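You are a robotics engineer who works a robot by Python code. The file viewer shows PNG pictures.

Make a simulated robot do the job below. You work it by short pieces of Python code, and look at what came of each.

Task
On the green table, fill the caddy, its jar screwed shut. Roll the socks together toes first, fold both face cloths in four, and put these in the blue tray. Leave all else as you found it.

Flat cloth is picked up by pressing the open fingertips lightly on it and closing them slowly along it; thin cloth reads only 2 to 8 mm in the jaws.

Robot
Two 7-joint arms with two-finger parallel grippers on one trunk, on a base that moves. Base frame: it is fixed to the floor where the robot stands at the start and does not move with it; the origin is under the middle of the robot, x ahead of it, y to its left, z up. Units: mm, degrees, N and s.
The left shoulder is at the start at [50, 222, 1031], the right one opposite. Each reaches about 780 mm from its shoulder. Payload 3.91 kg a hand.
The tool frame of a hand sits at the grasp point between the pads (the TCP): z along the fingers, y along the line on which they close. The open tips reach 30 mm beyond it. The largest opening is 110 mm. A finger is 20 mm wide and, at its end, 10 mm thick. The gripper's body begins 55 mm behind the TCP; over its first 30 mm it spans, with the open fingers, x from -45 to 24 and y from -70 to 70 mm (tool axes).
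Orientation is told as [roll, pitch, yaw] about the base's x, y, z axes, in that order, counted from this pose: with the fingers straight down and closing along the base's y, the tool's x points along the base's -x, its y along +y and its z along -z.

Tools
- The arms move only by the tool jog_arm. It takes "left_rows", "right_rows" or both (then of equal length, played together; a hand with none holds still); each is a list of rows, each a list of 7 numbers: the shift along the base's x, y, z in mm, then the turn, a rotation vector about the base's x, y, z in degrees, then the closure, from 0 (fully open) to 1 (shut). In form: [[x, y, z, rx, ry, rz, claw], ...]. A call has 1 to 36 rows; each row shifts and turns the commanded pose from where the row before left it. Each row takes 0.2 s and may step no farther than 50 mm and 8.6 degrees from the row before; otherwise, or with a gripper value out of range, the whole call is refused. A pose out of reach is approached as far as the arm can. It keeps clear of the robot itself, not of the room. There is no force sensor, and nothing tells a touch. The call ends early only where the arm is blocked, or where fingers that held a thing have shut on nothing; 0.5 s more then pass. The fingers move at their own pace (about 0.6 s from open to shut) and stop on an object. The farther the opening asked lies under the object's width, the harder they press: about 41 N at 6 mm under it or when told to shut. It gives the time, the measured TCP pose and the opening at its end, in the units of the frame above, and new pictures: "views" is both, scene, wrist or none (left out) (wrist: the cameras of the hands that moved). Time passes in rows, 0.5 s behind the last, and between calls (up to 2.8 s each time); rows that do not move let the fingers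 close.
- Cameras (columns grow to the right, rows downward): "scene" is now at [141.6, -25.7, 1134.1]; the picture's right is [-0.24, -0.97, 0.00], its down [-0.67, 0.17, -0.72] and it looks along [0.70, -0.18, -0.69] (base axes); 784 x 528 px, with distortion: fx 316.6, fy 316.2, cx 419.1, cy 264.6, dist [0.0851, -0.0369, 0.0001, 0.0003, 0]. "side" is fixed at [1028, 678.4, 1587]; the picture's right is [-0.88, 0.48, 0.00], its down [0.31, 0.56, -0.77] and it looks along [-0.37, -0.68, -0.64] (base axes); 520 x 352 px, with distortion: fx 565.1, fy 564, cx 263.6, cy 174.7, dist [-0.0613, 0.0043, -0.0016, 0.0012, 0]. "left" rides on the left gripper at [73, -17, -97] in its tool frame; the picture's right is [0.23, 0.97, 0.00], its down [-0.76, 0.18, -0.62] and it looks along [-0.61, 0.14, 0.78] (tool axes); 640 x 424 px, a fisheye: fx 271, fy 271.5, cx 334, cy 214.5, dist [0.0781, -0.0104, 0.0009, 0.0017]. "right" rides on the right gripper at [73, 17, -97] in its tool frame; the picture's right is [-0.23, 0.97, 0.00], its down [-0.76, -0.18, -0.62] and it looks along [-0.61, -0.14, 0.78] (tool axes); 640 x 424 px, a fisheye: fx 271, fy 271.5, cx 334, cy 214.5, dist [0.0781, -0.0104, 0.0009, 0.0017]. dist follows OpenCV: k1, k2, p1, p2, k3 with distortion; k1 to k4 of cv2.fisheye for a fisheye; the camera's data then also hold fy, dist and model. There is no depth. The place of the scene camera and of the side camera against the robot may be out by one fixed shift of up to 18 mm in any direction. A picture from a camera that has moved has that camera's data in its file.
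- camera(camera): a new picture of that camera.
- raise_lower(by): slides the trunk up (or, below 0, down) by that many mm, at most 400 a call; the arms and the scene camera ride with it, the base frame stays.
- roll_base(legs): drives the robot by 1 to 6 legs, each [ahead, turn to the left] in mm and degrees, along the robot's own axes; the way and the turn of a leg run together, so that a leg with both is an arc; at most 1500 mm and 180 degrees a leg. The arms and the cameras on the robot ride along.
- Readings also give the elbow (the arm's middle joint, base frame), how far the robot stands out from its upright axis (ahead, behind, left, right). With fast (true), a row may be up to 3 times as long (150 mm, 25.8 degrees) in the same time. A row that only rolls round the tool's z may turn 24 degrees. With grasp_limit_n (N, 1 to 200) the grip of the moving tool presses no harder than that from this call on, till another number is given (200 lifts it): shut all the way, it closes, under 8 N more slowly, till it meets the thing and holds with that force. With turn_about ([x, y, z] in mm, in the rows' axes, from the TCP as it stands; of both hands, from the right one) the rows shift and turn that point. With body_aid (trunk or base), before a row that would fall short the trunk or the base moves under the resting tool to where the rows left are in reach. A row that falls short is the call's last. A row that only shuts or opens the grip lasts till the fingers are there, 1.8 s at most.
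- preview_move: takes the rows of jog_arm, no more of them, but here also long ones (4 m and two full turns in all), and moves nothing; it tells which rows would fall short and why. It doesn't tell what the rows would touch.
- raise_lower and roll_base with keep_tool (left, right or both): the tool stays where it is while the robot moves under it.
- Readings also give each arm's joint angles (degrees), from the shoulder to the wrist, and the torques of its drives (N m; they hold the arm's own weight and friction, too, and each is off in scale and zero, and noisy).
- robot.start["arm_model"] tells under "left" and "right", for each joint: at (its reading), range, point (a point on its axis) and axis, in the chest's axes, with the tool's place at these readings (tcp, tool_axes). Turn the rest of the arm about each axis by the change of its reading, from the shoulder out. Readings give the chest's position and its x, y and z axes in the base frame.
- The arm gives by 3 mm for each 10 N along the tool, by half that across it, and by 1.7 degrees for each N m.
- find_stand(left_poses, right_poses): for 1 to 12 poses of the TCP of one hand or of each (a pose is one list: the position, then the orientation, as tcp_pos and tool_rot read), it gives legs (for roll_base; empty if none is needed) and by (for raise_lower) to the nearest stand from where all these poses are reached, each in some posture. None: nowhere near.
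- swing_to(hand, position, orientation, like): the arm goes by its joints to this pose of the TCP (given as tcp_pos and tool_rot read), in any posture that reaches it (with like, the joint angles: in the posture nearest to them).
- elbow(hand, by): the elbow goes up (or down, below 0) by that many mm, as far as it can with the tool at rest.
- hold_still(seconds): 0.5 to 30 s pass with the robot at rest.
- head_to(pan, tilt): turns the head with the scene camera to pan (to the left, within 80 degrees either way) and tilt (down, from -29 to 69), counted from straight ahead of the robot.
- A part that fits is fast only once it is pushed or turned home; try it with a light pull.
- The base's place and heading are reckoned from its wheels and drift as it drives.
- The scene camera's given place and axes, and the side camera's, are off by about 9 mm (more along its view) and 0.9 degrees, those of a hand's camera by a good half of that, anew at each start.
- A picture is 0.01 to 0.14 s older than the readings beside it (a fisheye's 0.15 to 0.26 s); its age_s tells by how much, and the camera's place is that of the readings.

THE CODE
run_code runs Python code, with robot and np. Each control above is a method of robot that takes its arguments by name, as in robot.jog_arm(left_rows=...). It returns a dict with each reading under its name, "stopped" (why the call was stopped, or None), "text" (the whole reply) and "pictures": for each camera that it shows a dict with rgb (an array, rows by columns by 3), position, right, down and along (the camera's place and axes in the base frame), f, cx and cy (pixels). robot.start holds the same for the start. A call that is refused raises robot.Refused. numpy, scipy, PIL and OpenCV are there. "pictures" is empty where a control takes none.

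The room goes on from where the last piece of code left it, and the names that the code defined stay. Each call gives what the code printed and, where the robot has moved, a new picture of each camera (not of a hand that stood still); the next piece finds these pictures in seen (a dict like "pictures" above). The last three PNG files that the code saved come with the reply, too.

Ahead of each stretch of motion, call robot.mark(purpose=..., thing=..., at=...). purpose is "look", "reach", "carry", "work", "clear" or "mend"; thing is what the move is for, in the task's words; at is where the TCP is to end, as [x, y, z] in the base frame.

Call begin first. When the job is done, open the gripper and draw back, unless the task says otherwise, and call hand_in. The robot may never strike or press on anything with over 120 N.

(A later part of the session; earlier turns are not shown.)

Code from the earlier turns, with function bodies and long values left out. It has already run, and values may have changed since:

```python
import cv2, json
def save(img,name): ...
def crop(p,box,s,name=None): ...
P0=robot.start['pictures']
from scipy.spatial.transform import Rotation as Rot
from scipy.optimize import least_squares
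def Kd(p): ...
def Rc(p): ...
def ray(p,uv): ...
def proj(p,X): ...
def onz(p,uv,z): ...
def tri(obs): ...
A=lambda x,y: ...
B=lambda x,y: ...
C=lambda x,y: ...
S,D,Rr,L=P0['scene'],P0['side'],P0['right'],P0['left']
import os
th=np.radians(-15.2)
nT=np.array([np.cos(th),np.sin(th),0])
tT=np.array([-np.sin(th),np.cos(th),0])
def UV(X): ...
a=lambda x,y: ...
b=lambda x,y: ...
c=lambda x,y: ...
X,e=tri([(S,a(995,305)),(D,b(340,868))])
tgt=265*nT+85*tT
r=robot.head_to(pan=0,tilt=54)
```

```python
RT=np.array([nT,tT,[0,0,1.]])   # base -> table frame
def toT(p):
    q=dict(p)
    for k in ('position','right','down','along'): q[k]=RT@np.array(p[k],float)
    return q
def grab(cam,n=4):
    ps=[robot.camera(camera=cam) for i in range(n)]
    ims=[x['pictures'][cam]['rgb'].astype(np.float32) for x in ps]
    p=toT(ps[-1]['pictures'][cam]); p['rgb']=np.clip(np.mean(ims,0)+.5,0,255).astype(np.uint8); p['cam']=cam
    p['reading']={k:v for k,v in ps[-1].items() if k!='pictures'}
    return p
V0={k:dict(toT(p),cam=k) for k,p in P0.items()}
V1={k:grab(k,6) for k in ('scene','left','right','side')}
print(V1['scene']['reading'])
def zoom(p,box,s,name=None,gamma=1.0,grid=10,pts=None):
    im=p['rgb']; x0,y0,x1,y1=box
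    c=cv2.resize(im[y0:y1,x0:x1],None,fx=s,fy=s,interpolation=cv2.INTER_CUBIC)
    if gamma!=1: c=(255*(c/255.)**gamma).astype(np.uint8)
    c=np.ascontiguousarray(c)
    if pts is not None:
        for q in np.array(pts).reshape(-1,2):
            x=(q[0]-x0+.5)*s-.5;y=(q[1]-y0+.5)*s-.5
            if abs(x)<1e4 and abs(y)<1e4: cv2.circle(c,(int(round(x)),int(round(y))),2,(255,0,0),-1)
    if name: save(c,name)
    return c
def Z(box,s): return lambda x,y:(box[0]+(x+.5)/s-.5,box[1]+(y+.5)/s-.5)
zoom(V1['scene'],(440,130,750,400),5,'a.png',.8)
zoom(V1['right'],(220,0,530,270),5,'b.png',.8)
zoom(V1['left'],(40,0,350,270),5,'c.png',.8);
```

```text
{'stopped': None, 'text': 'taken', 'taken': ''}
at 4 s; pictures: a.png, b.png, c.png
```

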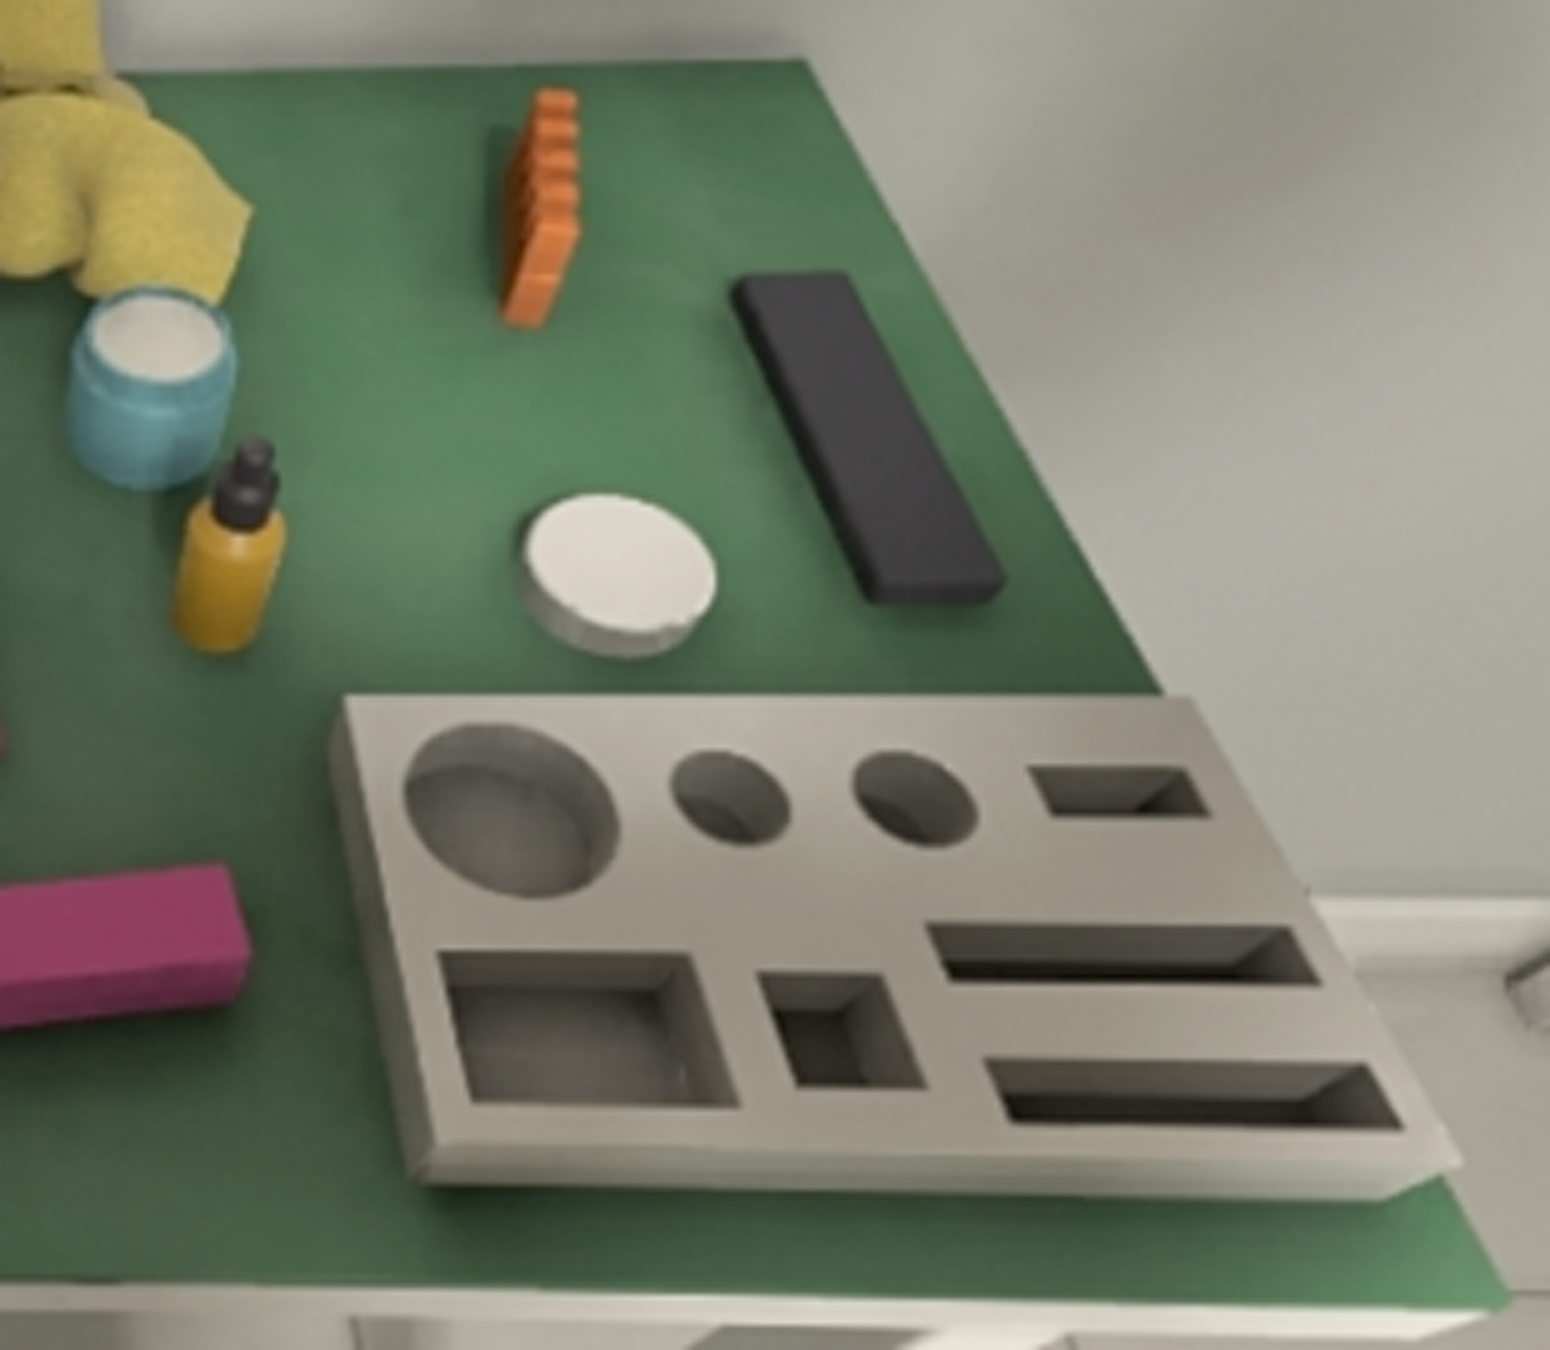

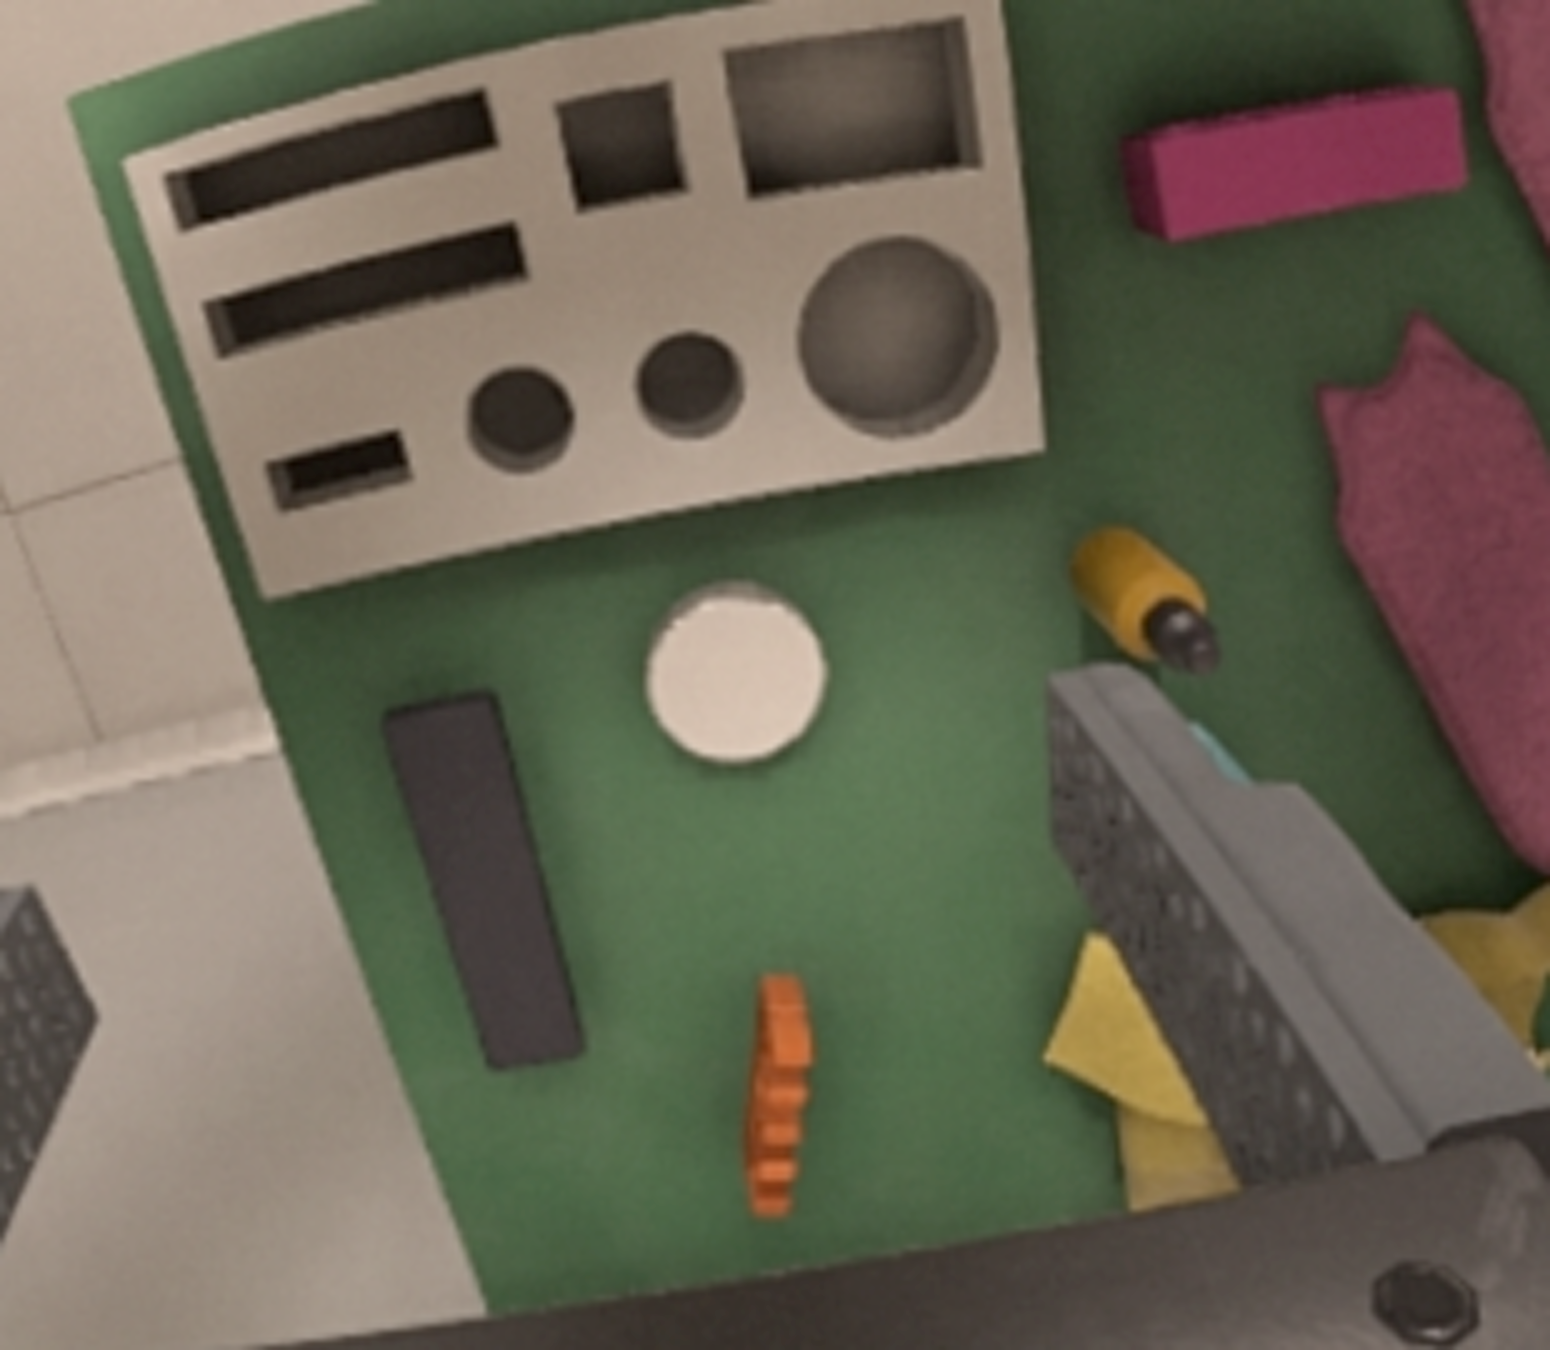

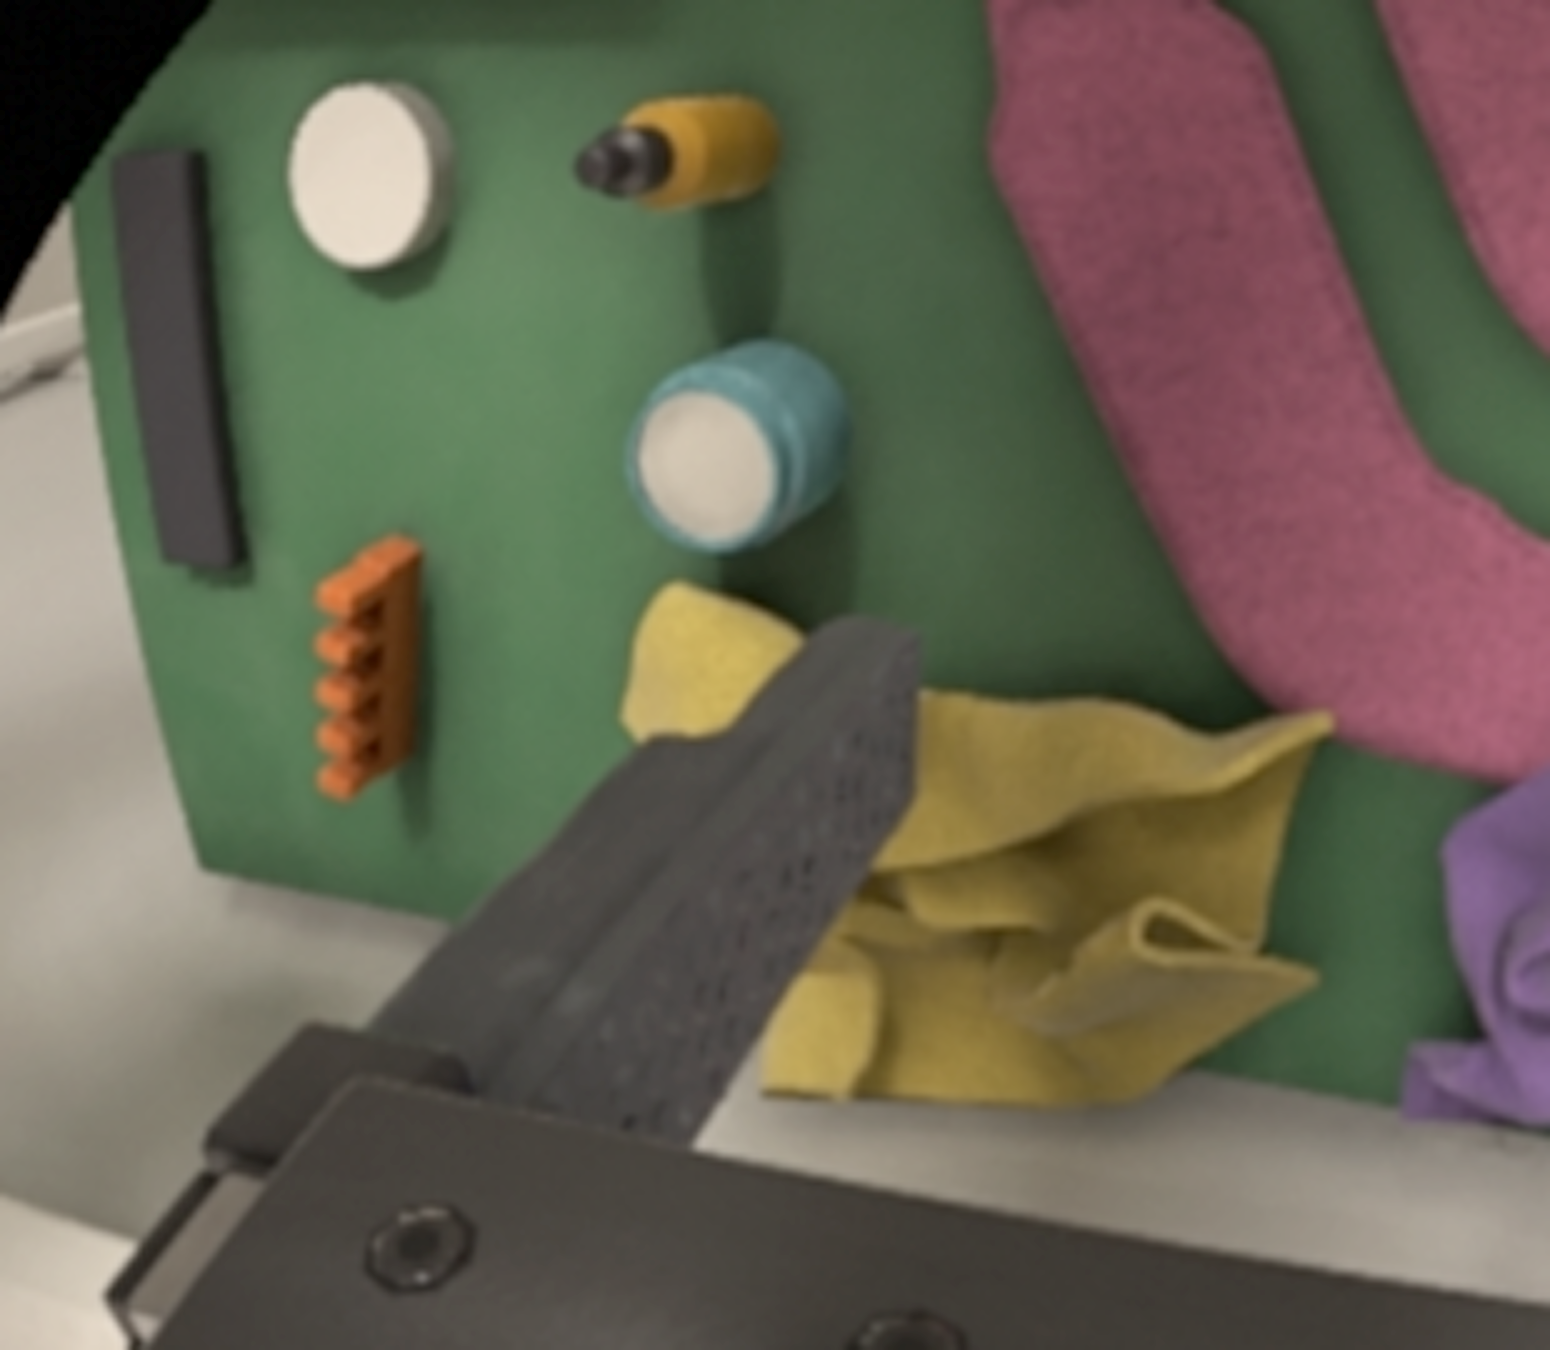

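```python
zoom(V1['scene'],(110,110,500,400),4,'a.png',.8)
zoom(V1['left'],(300,0,640,290),4,'b.png',.8)
zoom(V1['right'],(130,0,640,280),3,'c.png',.7);
```

```text
at 4 s; pictures: a.png, b.png, c.png
```

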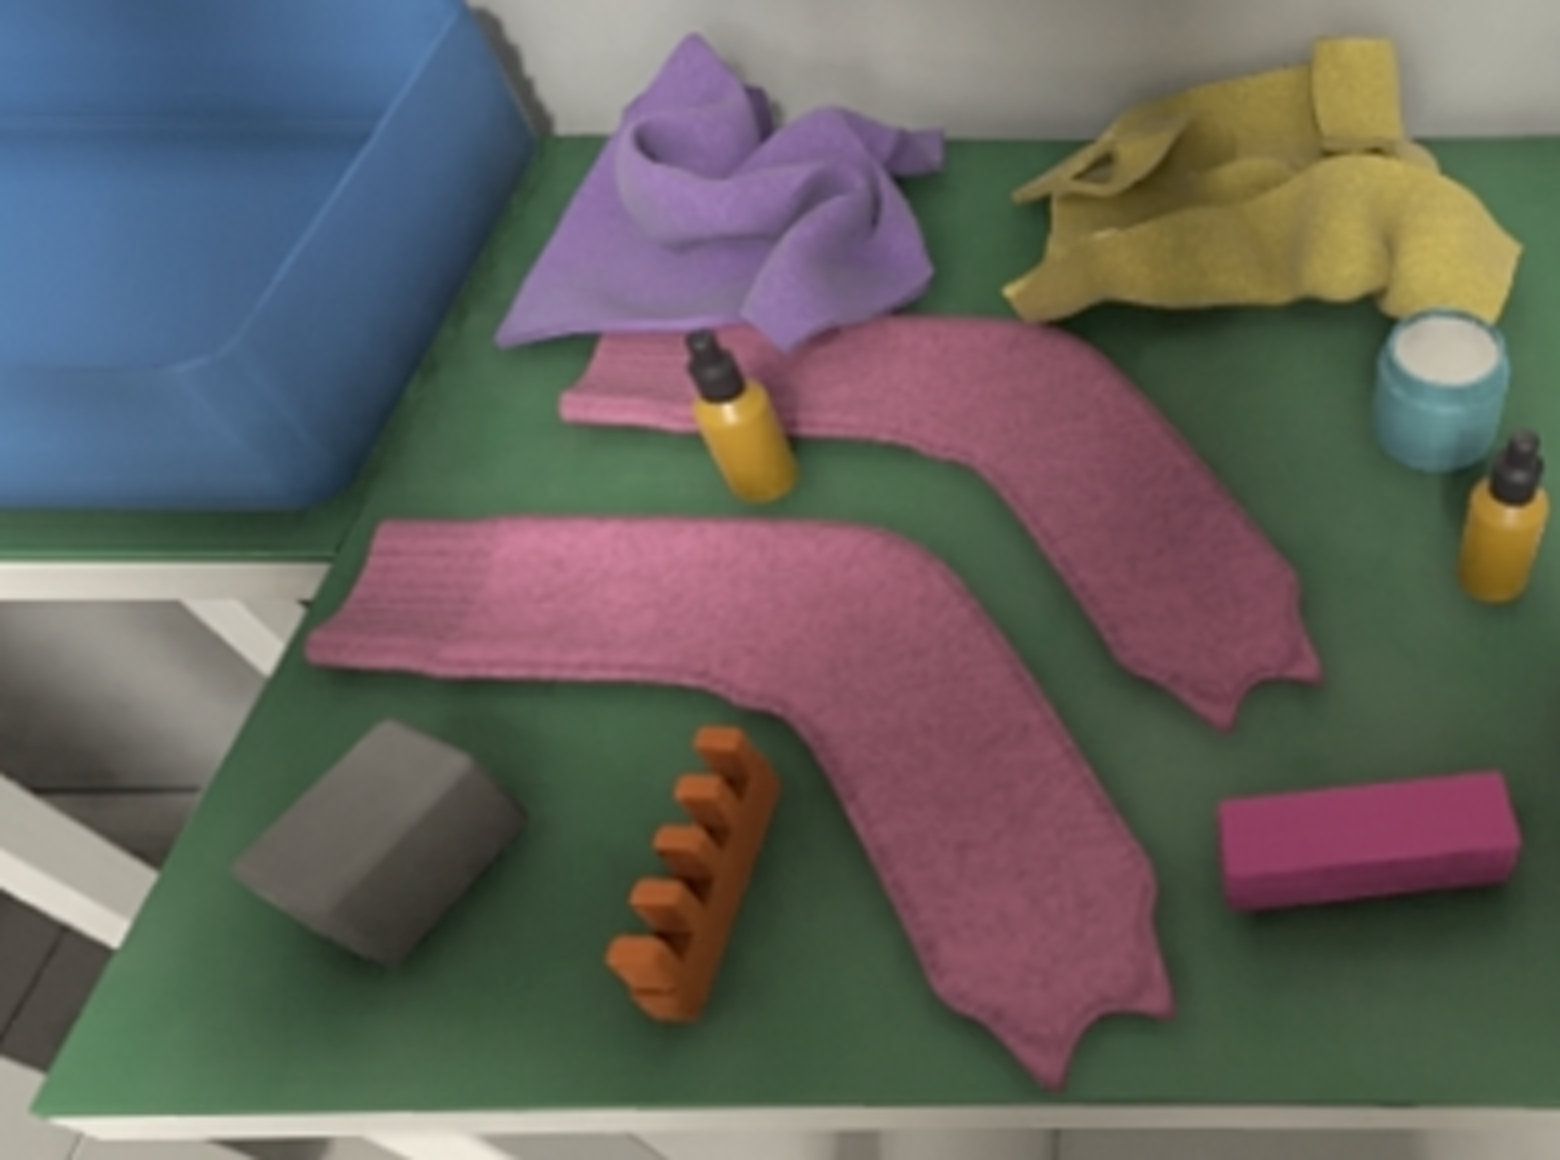

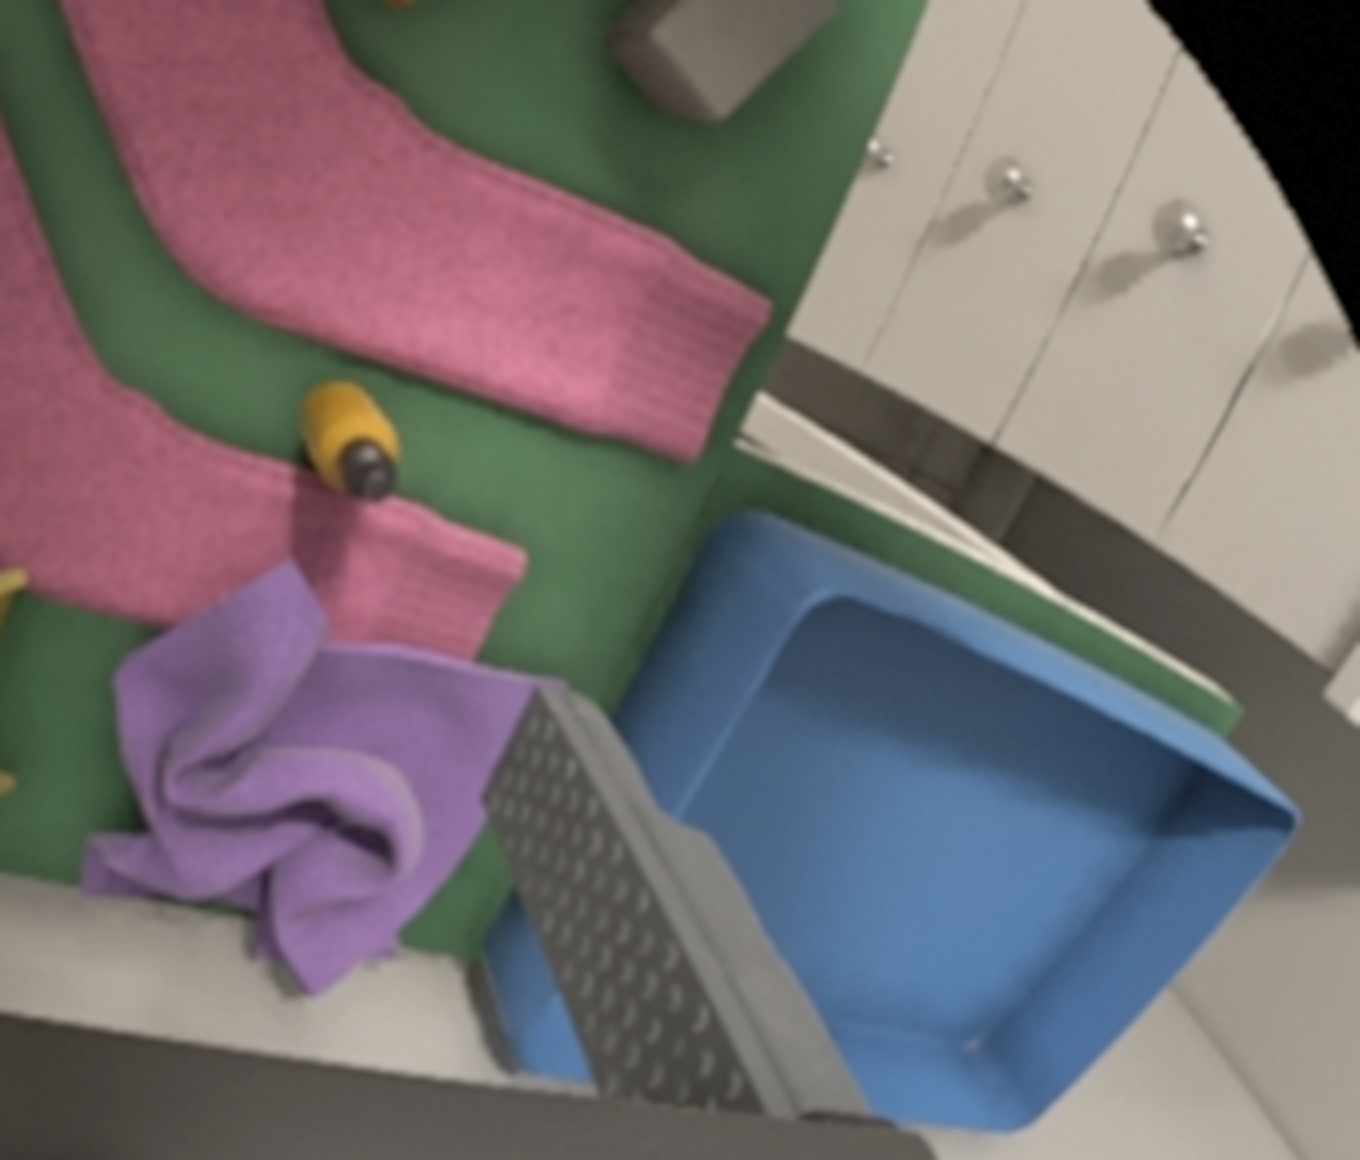

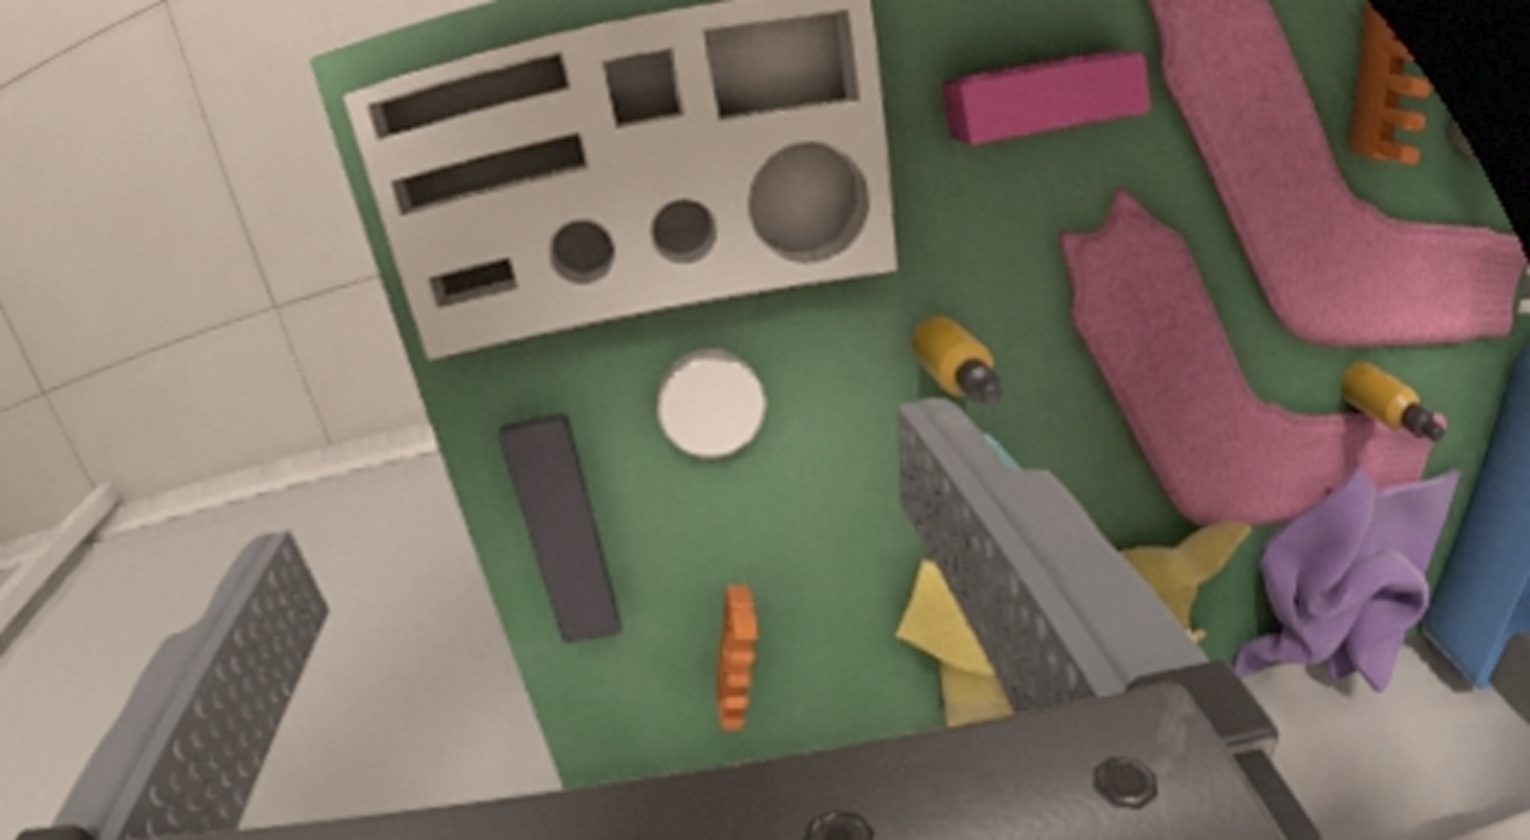

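```python
s1=Z((440,130,750,400),5); r1=Z((220,0,530,270),5); l1=Z((40,0,350,270),5)
s2=Z((110,110,500,400),4); l2=Z((300,0,640,290),4); r2=Z((130,0,640,280),3); l0=Z((20,25,420,275),4)
views={'S0':V0['scene'],'D0':V0['side'],'R0':V0['right'],'L0':V0['left'],'S1':V1['scene'],'R1':V1['right'],'L1':V1['left']}
OB={}
def add(n,**kw):
    OB.setdefault(n,{}).update(kw)
add('cBL',S1=s1(345,695),R1=r1(1046,451),S0=A(998,353),D0=B(599,289),R0=C(556,409),L0=l0(422,541))
add('cBR',S1=s1(1192,698),R1=r1(266,602),S0=A(1388,354),D0=B(536,84),R0=C(89,391),L0=l0(66,377))
add('cFR',S1=s1(1462,1163),R1=r1(123,160),S0=A(1464,506),D0=B(716,60),R0=C(62,155))
add('cFL',S1=s1(437,1148),S0=A(1008,503),D0=B(801,254),R0=C(610,181),L0=l0(449,268))
add('pBL',S1=s1(440,952),R1=r1(982,167),S0=A(1023,440),R0=C(567,277),L0=l0(415,372),D0=B(726,260))
add('pBR',S1=s1(692,955),R1=r1(749,200),S0=A(1139,440),R0=C(427,270),L0=l0(301,318),D0=B(700,200))
add('pFR',S1=s1(740,1108),R1=r1(724,50),S0=A(1148,488),R0=C(432,193),L0=l0(305,237),D0=B(755,192))
add('pFL',S1=s1(472,1102),R1=r1(963,16),S0=A(1027,487),R0=C(581,199),L0=l0(426,288),D0=B(784,250))
add('qBL',S1=s1(758,972),R1=r1(688,190),R0=C(396,259),L0=l0(275,303))
add('qBR',S1=s1(882,974),R1=r1(579,213),R0=C(326,257),L0=l0(226,278))
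add('qFR',S1=s1(927,1089),R1=r1(556,103),R0=C(327,198),L0=l0(227,216))
add('qFL',S1=s1(797,1087),R1=r1(671,81),R0=C(400,201),L0=l0(278,237))
add('aBL',S1=s1(926,923),R1=r1(528,278),R0=C(288,283),L0=l0(199,301))
add('aBR',S1=s1(1289,927),R1=r1(222,359),R0=C(94,275),L0=l0(72,246))
add('aFR',S1=s1(1322,986),R1=r1(204,303),R0=C(90,243),L0=l0(69,212))
add('aFL',S1=s1(949,982),R1=r1(517,222),R0=C(289,251),L0=l0(199,268))
add('bBL',S1=s1(984,1059),R1=r1(498,147),R0=C(291,214),L0=l0(201,224))
add('bBR',S1=s1(1367,1064),R1=r1(181,232),R0=C(87,207))
add('bFR',S1=s1(1405,1131),R1=r1(165,174),R0=C(84,174))
add('bFL',S1=s1(1011,1123),R1=r1(486,89),R0=C(292,181),L0=l0(202,189))
add('fBL',S1=s1(1027,766),R1=r1(412,479),R0=C(192,359),L0=l0(132,364))
add('fBR',S1=s1(1184,767),R1=r1(282,511),R0=C(107,355),L0=l0(79,339))
add('fFR',S1=s1(1213,818),R1=r1(266,461),R0=C(106,330),L0=l0(77,311))
add('fFL',S1=s1(1053,817),R1=r1(401,430),R0=C(191,333),L0=l0(131,336))
capts=list(OB)
add('tFR',S1=s1(1512,1306),R1=r1(68,101),S0=A(1501,579),D0=B(738,74),R0=C(29,71))
add('tBR',S1=s1(806,59),L1=l1(201,866),S0=c(570,636),L0=l0(156,801))
add('tFL',S1=s2(31,1112),S0=A(65,571),D0=B(1114,899),R0=C(1379,190),L0=l0(1545,682))
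add('tS',L1=l2(1243,712),S0=a(190,850),R0=C(1523,452))
tpts=['tFR','tBR','tFL','tS']
add('lid',S1=s1(620,561),R1=r1(736,676),L1=l1(361,176),S0=A(1145,317),D0=B(481,225),R0=C(351,468),L0=l0(279,555))
add('jar',S1=s1(158,337),L1=l1(706,467),S0=A(928,216),D0=B(401,340))
add('b1',S1=s1(255,452),R1=r1(1197,650),L1=l1(598,167),D0=B(532,266))
add('b2',S1=s2(700,340),R1=r2(1437,430),L1=l2(374,480),D0=B(537,650))
add('yc',S1=s2(1005,292),L1=l1(1332,717),R1=r2(1249,526),S0=A(667,192),D0=B(368,584))
add('yd',S1=s2(1014,197),L1=l1(1318,977),D0=B(163,685))
add('ye',S1=s2(1521,247),R1=r1(1044,1057),S0=A(990,185))
add('pc',S1=s2(497,344),R1=r2(1459,472),S0=A(356,224))
add('pd',S1=s2(785,352),R1=r2(1361,470),L1=l2(290,561),D0=B(443,718))
add('toe1',S1=s2(1321,683),R1=r1(1318,388),S0=A(837,385),D0=B(640,414),R0=C(733,380))
add('toe2',S1=s2(1228,730),R1=r1(1419,313),S0=A(779,408),D0=B(690,450),R0=C(805,349))
add('toe3',S1=s2(1056,1090),S0=A(654,560),D0=B(918,474),L0=l0(904,378))
add('cuf1',S1=s2(306,655),L1=l2(772,303),S0=A(231,363),D0=B(798,918),L0=l0(1333,900))
add('cuf2',S1=s2(561,410),L1=l2(527,556),S0=A(390,260),D0=B(521,882))
# finger tip corners in tool frame
Rtool0=np.diag([-1.,1,-1])
def toolR(rpy): return RT@Rot.from_euler('xyz',rpy,degrees=True).as_matrix()@Rtool0
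def toolpose(r,h): return RT@np.array(r[h+'_tcp_pos']),toolR(r[h+'_tool_rot'])
rd1=r
FO=[('R1','right',(10,-54.9,30),r2(289,533)),('R1','right',(-10,-54.9,30),r2(328,609)),('R1','right',(10,54.9,30),r1(1050,681)),('R1','right',(-10,54.9,30),r1(1052,838)),
    ('L1','left',(10,-54.9,30),l1(920,636)),('L1','left',(-10,-54.9,30),l1(916,797)),('L1','left',(10,54.9,30),l2(537,682)),('L1','left',(-10,54.9,30),l2(484,800))]
for v,h,pt,uv in FO:
    t,R=toolpose(rd1,h); print(v,pt,proj(views[v],t+R@np.array(pt))[0],np.round(uv,1))
CAMS=['scene','left','right','side']
def corr(p,x,drift=None):
    q=dict(p); R=Rc(p)
    R2=R@Rot.from_rotvec(x[3:6],degrees=True).as_matrix(); pos=p['position']+R@x[:3]
    if drift is not None:
        Q=Rot.from_euler('z',drift[2],degrees=True).as_matrix(); R2=Q@R2; pos=Q@pos+[drift[0],drift[1],0]
    q['position']=pos;q['right'],q['down'],q['along']=R2.T
    return q
names=list(OB)
X0=np.array([tri([(views[v],uv) for v,uv in OB[n].items()])[0] for n in names])
def unpack(x):
    cal={k:x[6*i:6*i+6] for i,k in enumerate(CAMS)}
    vs={k:corr(p,cal[p['cam']],x[24:27] if k in('S0','R0','L0') else None) for k,p in views.items()}
    return cal,vs,x[27:29],x[29:].reshape(-1,3)
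def res(x,verb=False):
    cal,vs,zz,X=unpack(x); out=[]
    for v in vs:
        idx=[i for i,n in enumerate(names) if v in OB[n]]
        e=proj(vs[v],X[idx])-np.array([OB[names[i]][v] for i in idx])
        out+=list(e.ravel()/0.4)
        if verb: print(v,'rms',np.sqrt((e**2).mean()).round(2),[(names[i],ee.round(1).tolist()) for i,ee in zip(idx,e) if np.abs(ee).max()>.8])
    for v,h,pt,uv in FO:
        t,R=toolpose(rd1,h); e=proj(vs[v],t+R@np.array(pt))[0]-uv; out+=list(e/1.0)
        if verb: print(v,pt,e)
    for i,n in enumerate(names):
        if n in capts: out.append((X[i,2]-zz[0])/.1)
        if n in tpts: out.append((X[i,2]-zz[1])/.3)
    for k,s in zip(CAMS,(8,3.5,3.5,12)): out+=list(cal[k][:3]/s)+list(cal[k][3:]/(0.7 if s>4 else .4))
    out+=list(x[24:27]/[5,5,.7])
    return np.array(out)
sol=least_squares(res,np.r_[np.zeros(27),788,761,X0.ravel()],loss='soft_l1')
cal,vs,zz,X=unpack(sol.x); res(sol.x,True)
np.set_printoptions(precision=2)
print(cal,sol.x[24:27],zz)
PT=dict(zip(names,X))
for n in names: print(n,PT[n].round(1),end='; ')
cov=np.linalg.inv(sol.jac.T@sol.jac);print(np.sqrt(np.diag(cov))[:32])
```

```text
R1 (10, -54.9, 30) [235.1 180.7] [226.  177.3]
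R1 (-10, -54.9, 30) [248.8 208.1] [239.  202.7]
R1 (10, 54.9, 30) [432.4 139.7] [429.6 135.8]
R1 (-10, 54.9, 30) [433.5 172.6] [430.  167.2]
L1 (10, -54.9, 30) [235.7 140.7] [223.6 126.8]
L1 (-10, -54.9, 30) [234.5 173.3] [222.8 159. ]
L1 (10, 54.9, 30) [432.3 182. ] [433.9 170.1]
L1 (-10, 54.9, 30) [418.6 209.2] [420.6 199.6]
S0 rms 0.42 [('tFL', [-1.5, -1.3]), ('tS', [-0.0, -1.0])]
D0 rms 0.34 [('pBL', [-1.0, -0.5])]
R0 rms 0.29 [('pFR', [0.9, 0.2]), ('tFR', [-0.5, 0.9])]
L0 rms 0.3 [('pBR', [-0.4, 1.3])]
S1 rms 0.36 [('b1', [0.0, 0.9]), ('pc', [0.3, -1.6]), ('pd', [-0.2, -1.5]), ('toe1', [-0.1, -1.0])]
R1 rms 0.28 [('b1', [0.3, 0.9])]
L1 rms 0.19 []
R1 (10, -54.9, 30) [ 0.1 -2.6]
R1 (-10, -54.9, 30) [1.2 0.5]
R1 (10, 54.9, 30) [-0.8 -1.8]
R1 (-10, 54.9, 30) [-0.1  1. ]
L1 (10, -54.9, 30) [ 0.5 -2.3]
L1 (-10, -54.9, 30) [0.3 1.2]
L1 (10, 54.9, 30) [0.6 0.4]
L1 (-10, 54.9, 30) [-1.   0.4]
{'scene': array([-6.04,  2.97,  0.22, -0.06, -0.38,  0.37]), 'left': array([ 1.63,  4.46, 10.5 , -0.3 ,  0.38, -0.26]), 'right': array([ 2.91,  2.24,  4.44,  0.02,  0.38, -0.61]), 'side': array([ 2.45,  5.52, -4.28, -0.44,  0.51, -0.08])} [-2.95 -0.82 -0.09] [781.2  755.91]
cBL [626.6 -19.9 781.2]; cBR [ 625.4 -223.6  781.2]; cFR [ 509.5 -222.8  781.2]; cFL [510.1 -19.6 781.2]; pBL [554.7 -28.9 781.2]; pBR [554.4 -84.5 781.2]; pFR [519.7 -84.3 781.2]; pFL [519.8 -28.7 781.2]; qBL [550.2 -97.5 781.2]; qBR [ 550.  -123.8  781.2]; qFR [ 524.  -123.7  781.2]; qFL [524.1 -97.2 781.2]; aBL [ 562.9 -138.2  781.2]; aBR [ 562.7 -215.2  781.2]; aFR [ 548.3 -215.2  781.2]; aFL [ 548.8 -137.9  781.2]; bBL [ 531.  -138.   781.2]; bBR [ 530.6 -215.2  781.2]; bFR [ 516.2 -215.   781.2]; bFL [ 517.1 -137.8  781.2]; fBL [ 604.5 -177.6  781.2]; fBR [ 604.2 -212.4  781.2]; fFR [ 590.6 -212.4  781.2]; fFL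 [ 591.1 -177.3  781.2]; tFR [ 488.5 -239.9  755.9]; tBR [ 931.1 -241.4  756. ]; tFL [491.5 412.8 756. ]; tS [685.  780.6 755.9]; lid [ 680.  -106.8  768.3]; jar [743.1  18.5 797.2]; b1 [669.8   4.3 823.3]; b2 [716.2 271.2 825. ]; yc [782.9 183.3 790.8]; yd [885.4 195.4 759.2]; ye [830.6 -23.3 772.5]; pc [786.4 388.7 763.7]; pd [760.9 265.8 783.3]; toe1 [623.1  66.6 761.6]; toe2 [604.2  97.7 760.9]; toe3 [492.3 143.3 760. ]; cuf1 [631.  395.7 767.2]; cuf2 [742.1 349.8 767. ]; [0.96 0.85 0.68 0.08 0.12 0.09 0.4  0.53 0.77 0.14 0.11 0.08 0.47 0.6  0.72 0.11 0.11 0.09 4.28 3.12 3.15 0.14 0.2  0.18 0.71 0.8  0.05 1.03 1.25 0.71 0.49
 1.04]
at 4 s; pictures: none, as the robot has not moved
```

```python
W=vs
def T(**kw):
    X,e=tri([(W[v],uv) for v,uv in kw.items()]); return X.round(1),np.abs(np.array(e)).max()
print('buffer top', T(S1=s2(1218,802),R1=r1(1468,183),S0=A(764,424)),T(S1=s2(1503,771),R1=r1(1169,241),S0=A(933,410),L0=l0(510,466)),
  T(S1=s2(1521,842),R1=r1(1147,133),S0=A(939,445),L0=l0(511,412)),T(S1=s2(1225,876),R1=r1(1454,88),S0=A(766,457)))
print('buffer bot',onz(W['S1'],[s2(1232,912),s2(1512,881)],756))
print('file top',T(S1=s1(742,276),R1=r1(585,1054),L1=l1(225,566)),T(S1=s1(847,271),R1=r1(491,1070),L1=l1(166,560)),
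  T(S1=s1(1005,577),R1=r1(383,712),L1=l1(111,157)),T(S1=s1(879,583),R1=r1(493,690),L1=l1(190,150)))
print('file bot',onz(W['S1'],[s1(872,603),s1(992,600)],756))
print('sep1 tooth tops',T(S1=s1(557,95),R1=r1(771,1200),L1=l1(333,783)),T(S1=s1(558,222),R1=r1(793,1052),L1=l1(334,596)))
print('sep1 bot',onz(W['S1'],[s1(503,323),s1(541,326)],756),onz(W['R1'],[r1(762,976),r1(797,976)],756),onz(W['L1'],[l1(423,545),l1(412,752)],756))
print('sep2 tooth tops',T(S1=s2(718,740),L0=l0(1058,735),D0=B(810,594)),T(S1=s2(634,950),L0=l0(1150,600),D0=B(945,578)))
print('sep2 bot',onz(W['S1'],[s2(780,783),s2(698,1018),s2(655,1020)],756))
print('pumice top',T(S1=s2(232,872),L0=l0(1379,778),D0=B(978,775)),T(S1=s2(388,719),L0=l0(1271,840),L1=l2(720,120),D0=B(858,762)),
  T(S1=s2(470,757),L0=l0(1223,789),L1=l2(650,36),D0=B(872,700)),T(S1=s2(318,925),L0=l0(1331,728),D0=B(980,714)))
print('pumice bot',onz(W['S1'],[s2(527,818),s2(393,968)],756))
def ortho(p,z,box,s,name=None,gamma=.8,grid=0):
    u0,u1,v0,v1=box
    uu=np.arange(u1,u0,-1/s);vv=np.arange(v1,v0,-1/s)
    G=np.stack(np.meshgrid(uu,vv,indexing='ij')+(np.full((len(uu),len(vv)),z),),-1) if isinstance(np.meshgrid(uu,vv),tuple) else np.stack(np.meshgrid(uu,vv,indexing='ij')+[np.full((len(uu),len(vv)),z)],-1)
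    px=proj(p,G.reshape(-1,3)).reshape(len(uu),len(vv),2).astype(np.float32)
    im=cv2.remap(p['rgb'],px[...,0],px[...,1],cv2.INTER_CUBIC)
    im=(255*(im/255.)**gamma).astype(np.uint8)
    if grid:
        ov=im.copy()
        for u in np.arange(np.ceil(u0/grid)*grid,u1,grid):
            y=int(round((u1-u)*s));cv2.line(ov,(0,y),(im.shape[1],y),(255,255,255),1)
        for v in np.arange(np.ceil(v0/grid)*grid,v1,grid):
            x=int(round((v1-v)*s));cv2.line(ov,(x,0),(x,im.shape[0]),(255,255,255),1)
        im=cv2.addWeighted(im,.7,ov,.3,0)
        for u in np.arange(np.ceil(u0/grid)*grid,u1,grid): cv2.putText(im,str(int(u)),(2,int((u1-u)*s)-2),0,.45,(255,255,0),1,cv2.LINE_AA)
        for v in np.arange(np.ceil(v0/grid)*grid,v1,grid): cv2.putText(im,str(int(v)),(int((v1-v)*s)+2,12),0,.45,(255,255,0),1,cv2.LINE_AA)
    if name: save(im,name)
    return im
ortho(W['S1'],758,(470,960,-260,440),2.2,'a.png',grid=50)
ortho(W['R1'],781.2,(495,645,-235,-5),6,'b.png',grid=10);
```

```text
buffer top (array([566.9,  99.7, 781.4]), np.float64(0.3)) (array([577. ,  15.6, 781.5]), np.float64(0.6)) (array([552.8,  12.9, 781. ]), np.float64(1.6)) (array([543.5,  96.9, 780.1]), np.float64(0.8))
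buffer bot [[543.99  95.79 756.  ]
 [553.93  11.51 756.  ]]
file top (array([ 798.7, -175.2,  769.5]), np.float64(0.8)) (array([ 800.7, -207.8,  767.1]), np.float64(0.2)) (array([ 671.3, -205.2,  769.1]), np.float64(1.7)) (array([ 671.5, -173.6,  767.2]), np.float64(1.0))
file bot [[ 674.94 -177.82  756.  ]
 [ 675.69 -209.95  756.  ]]
sep1 tooth tops (array([ 855.8, -122.3,  794.7]), np.float64(0.7)) (array([ 793.2, -108.1,  794.4]), np.float64(0.3))
sep1 bot [[ 792.05 -102.66  756.  ]
 [ 790.32 -114.33  756.  ]] [[ 789.92 -113.54  756.  ]
 [ 792.31 -102.12  756.  ]] [[ 791.18 -103.88  756.  ]
 [ 865.24 -121.26  756.  ]]
sep2 tooth tops (array([581.1, 243.6, 795.7]), np.float64(0.8)) (array([516. , 249.1, 795.6]), np.float64(2.4))
sep2 bot [[588.4  239.34 756.  ]
 [514.2  245.64 756.  ]
 [513.86 257.37 756.  ]]
pumice top (array([541.1, 360.7, 794.7]), np.float64(1.1)) (array([589.4, 340.4, 793.6]), np.float64(0.7)) (array([574.8, 310.8, 795.7]), np.float64(1.5)) (array([527.7, 330.8, 796.5]), np.float64(1.2))
pumice bot [[577.14 313.64 756.  ]
 [530.17 335.01 756.  ]]
at 4 s; pictures: a.png, b.png
```

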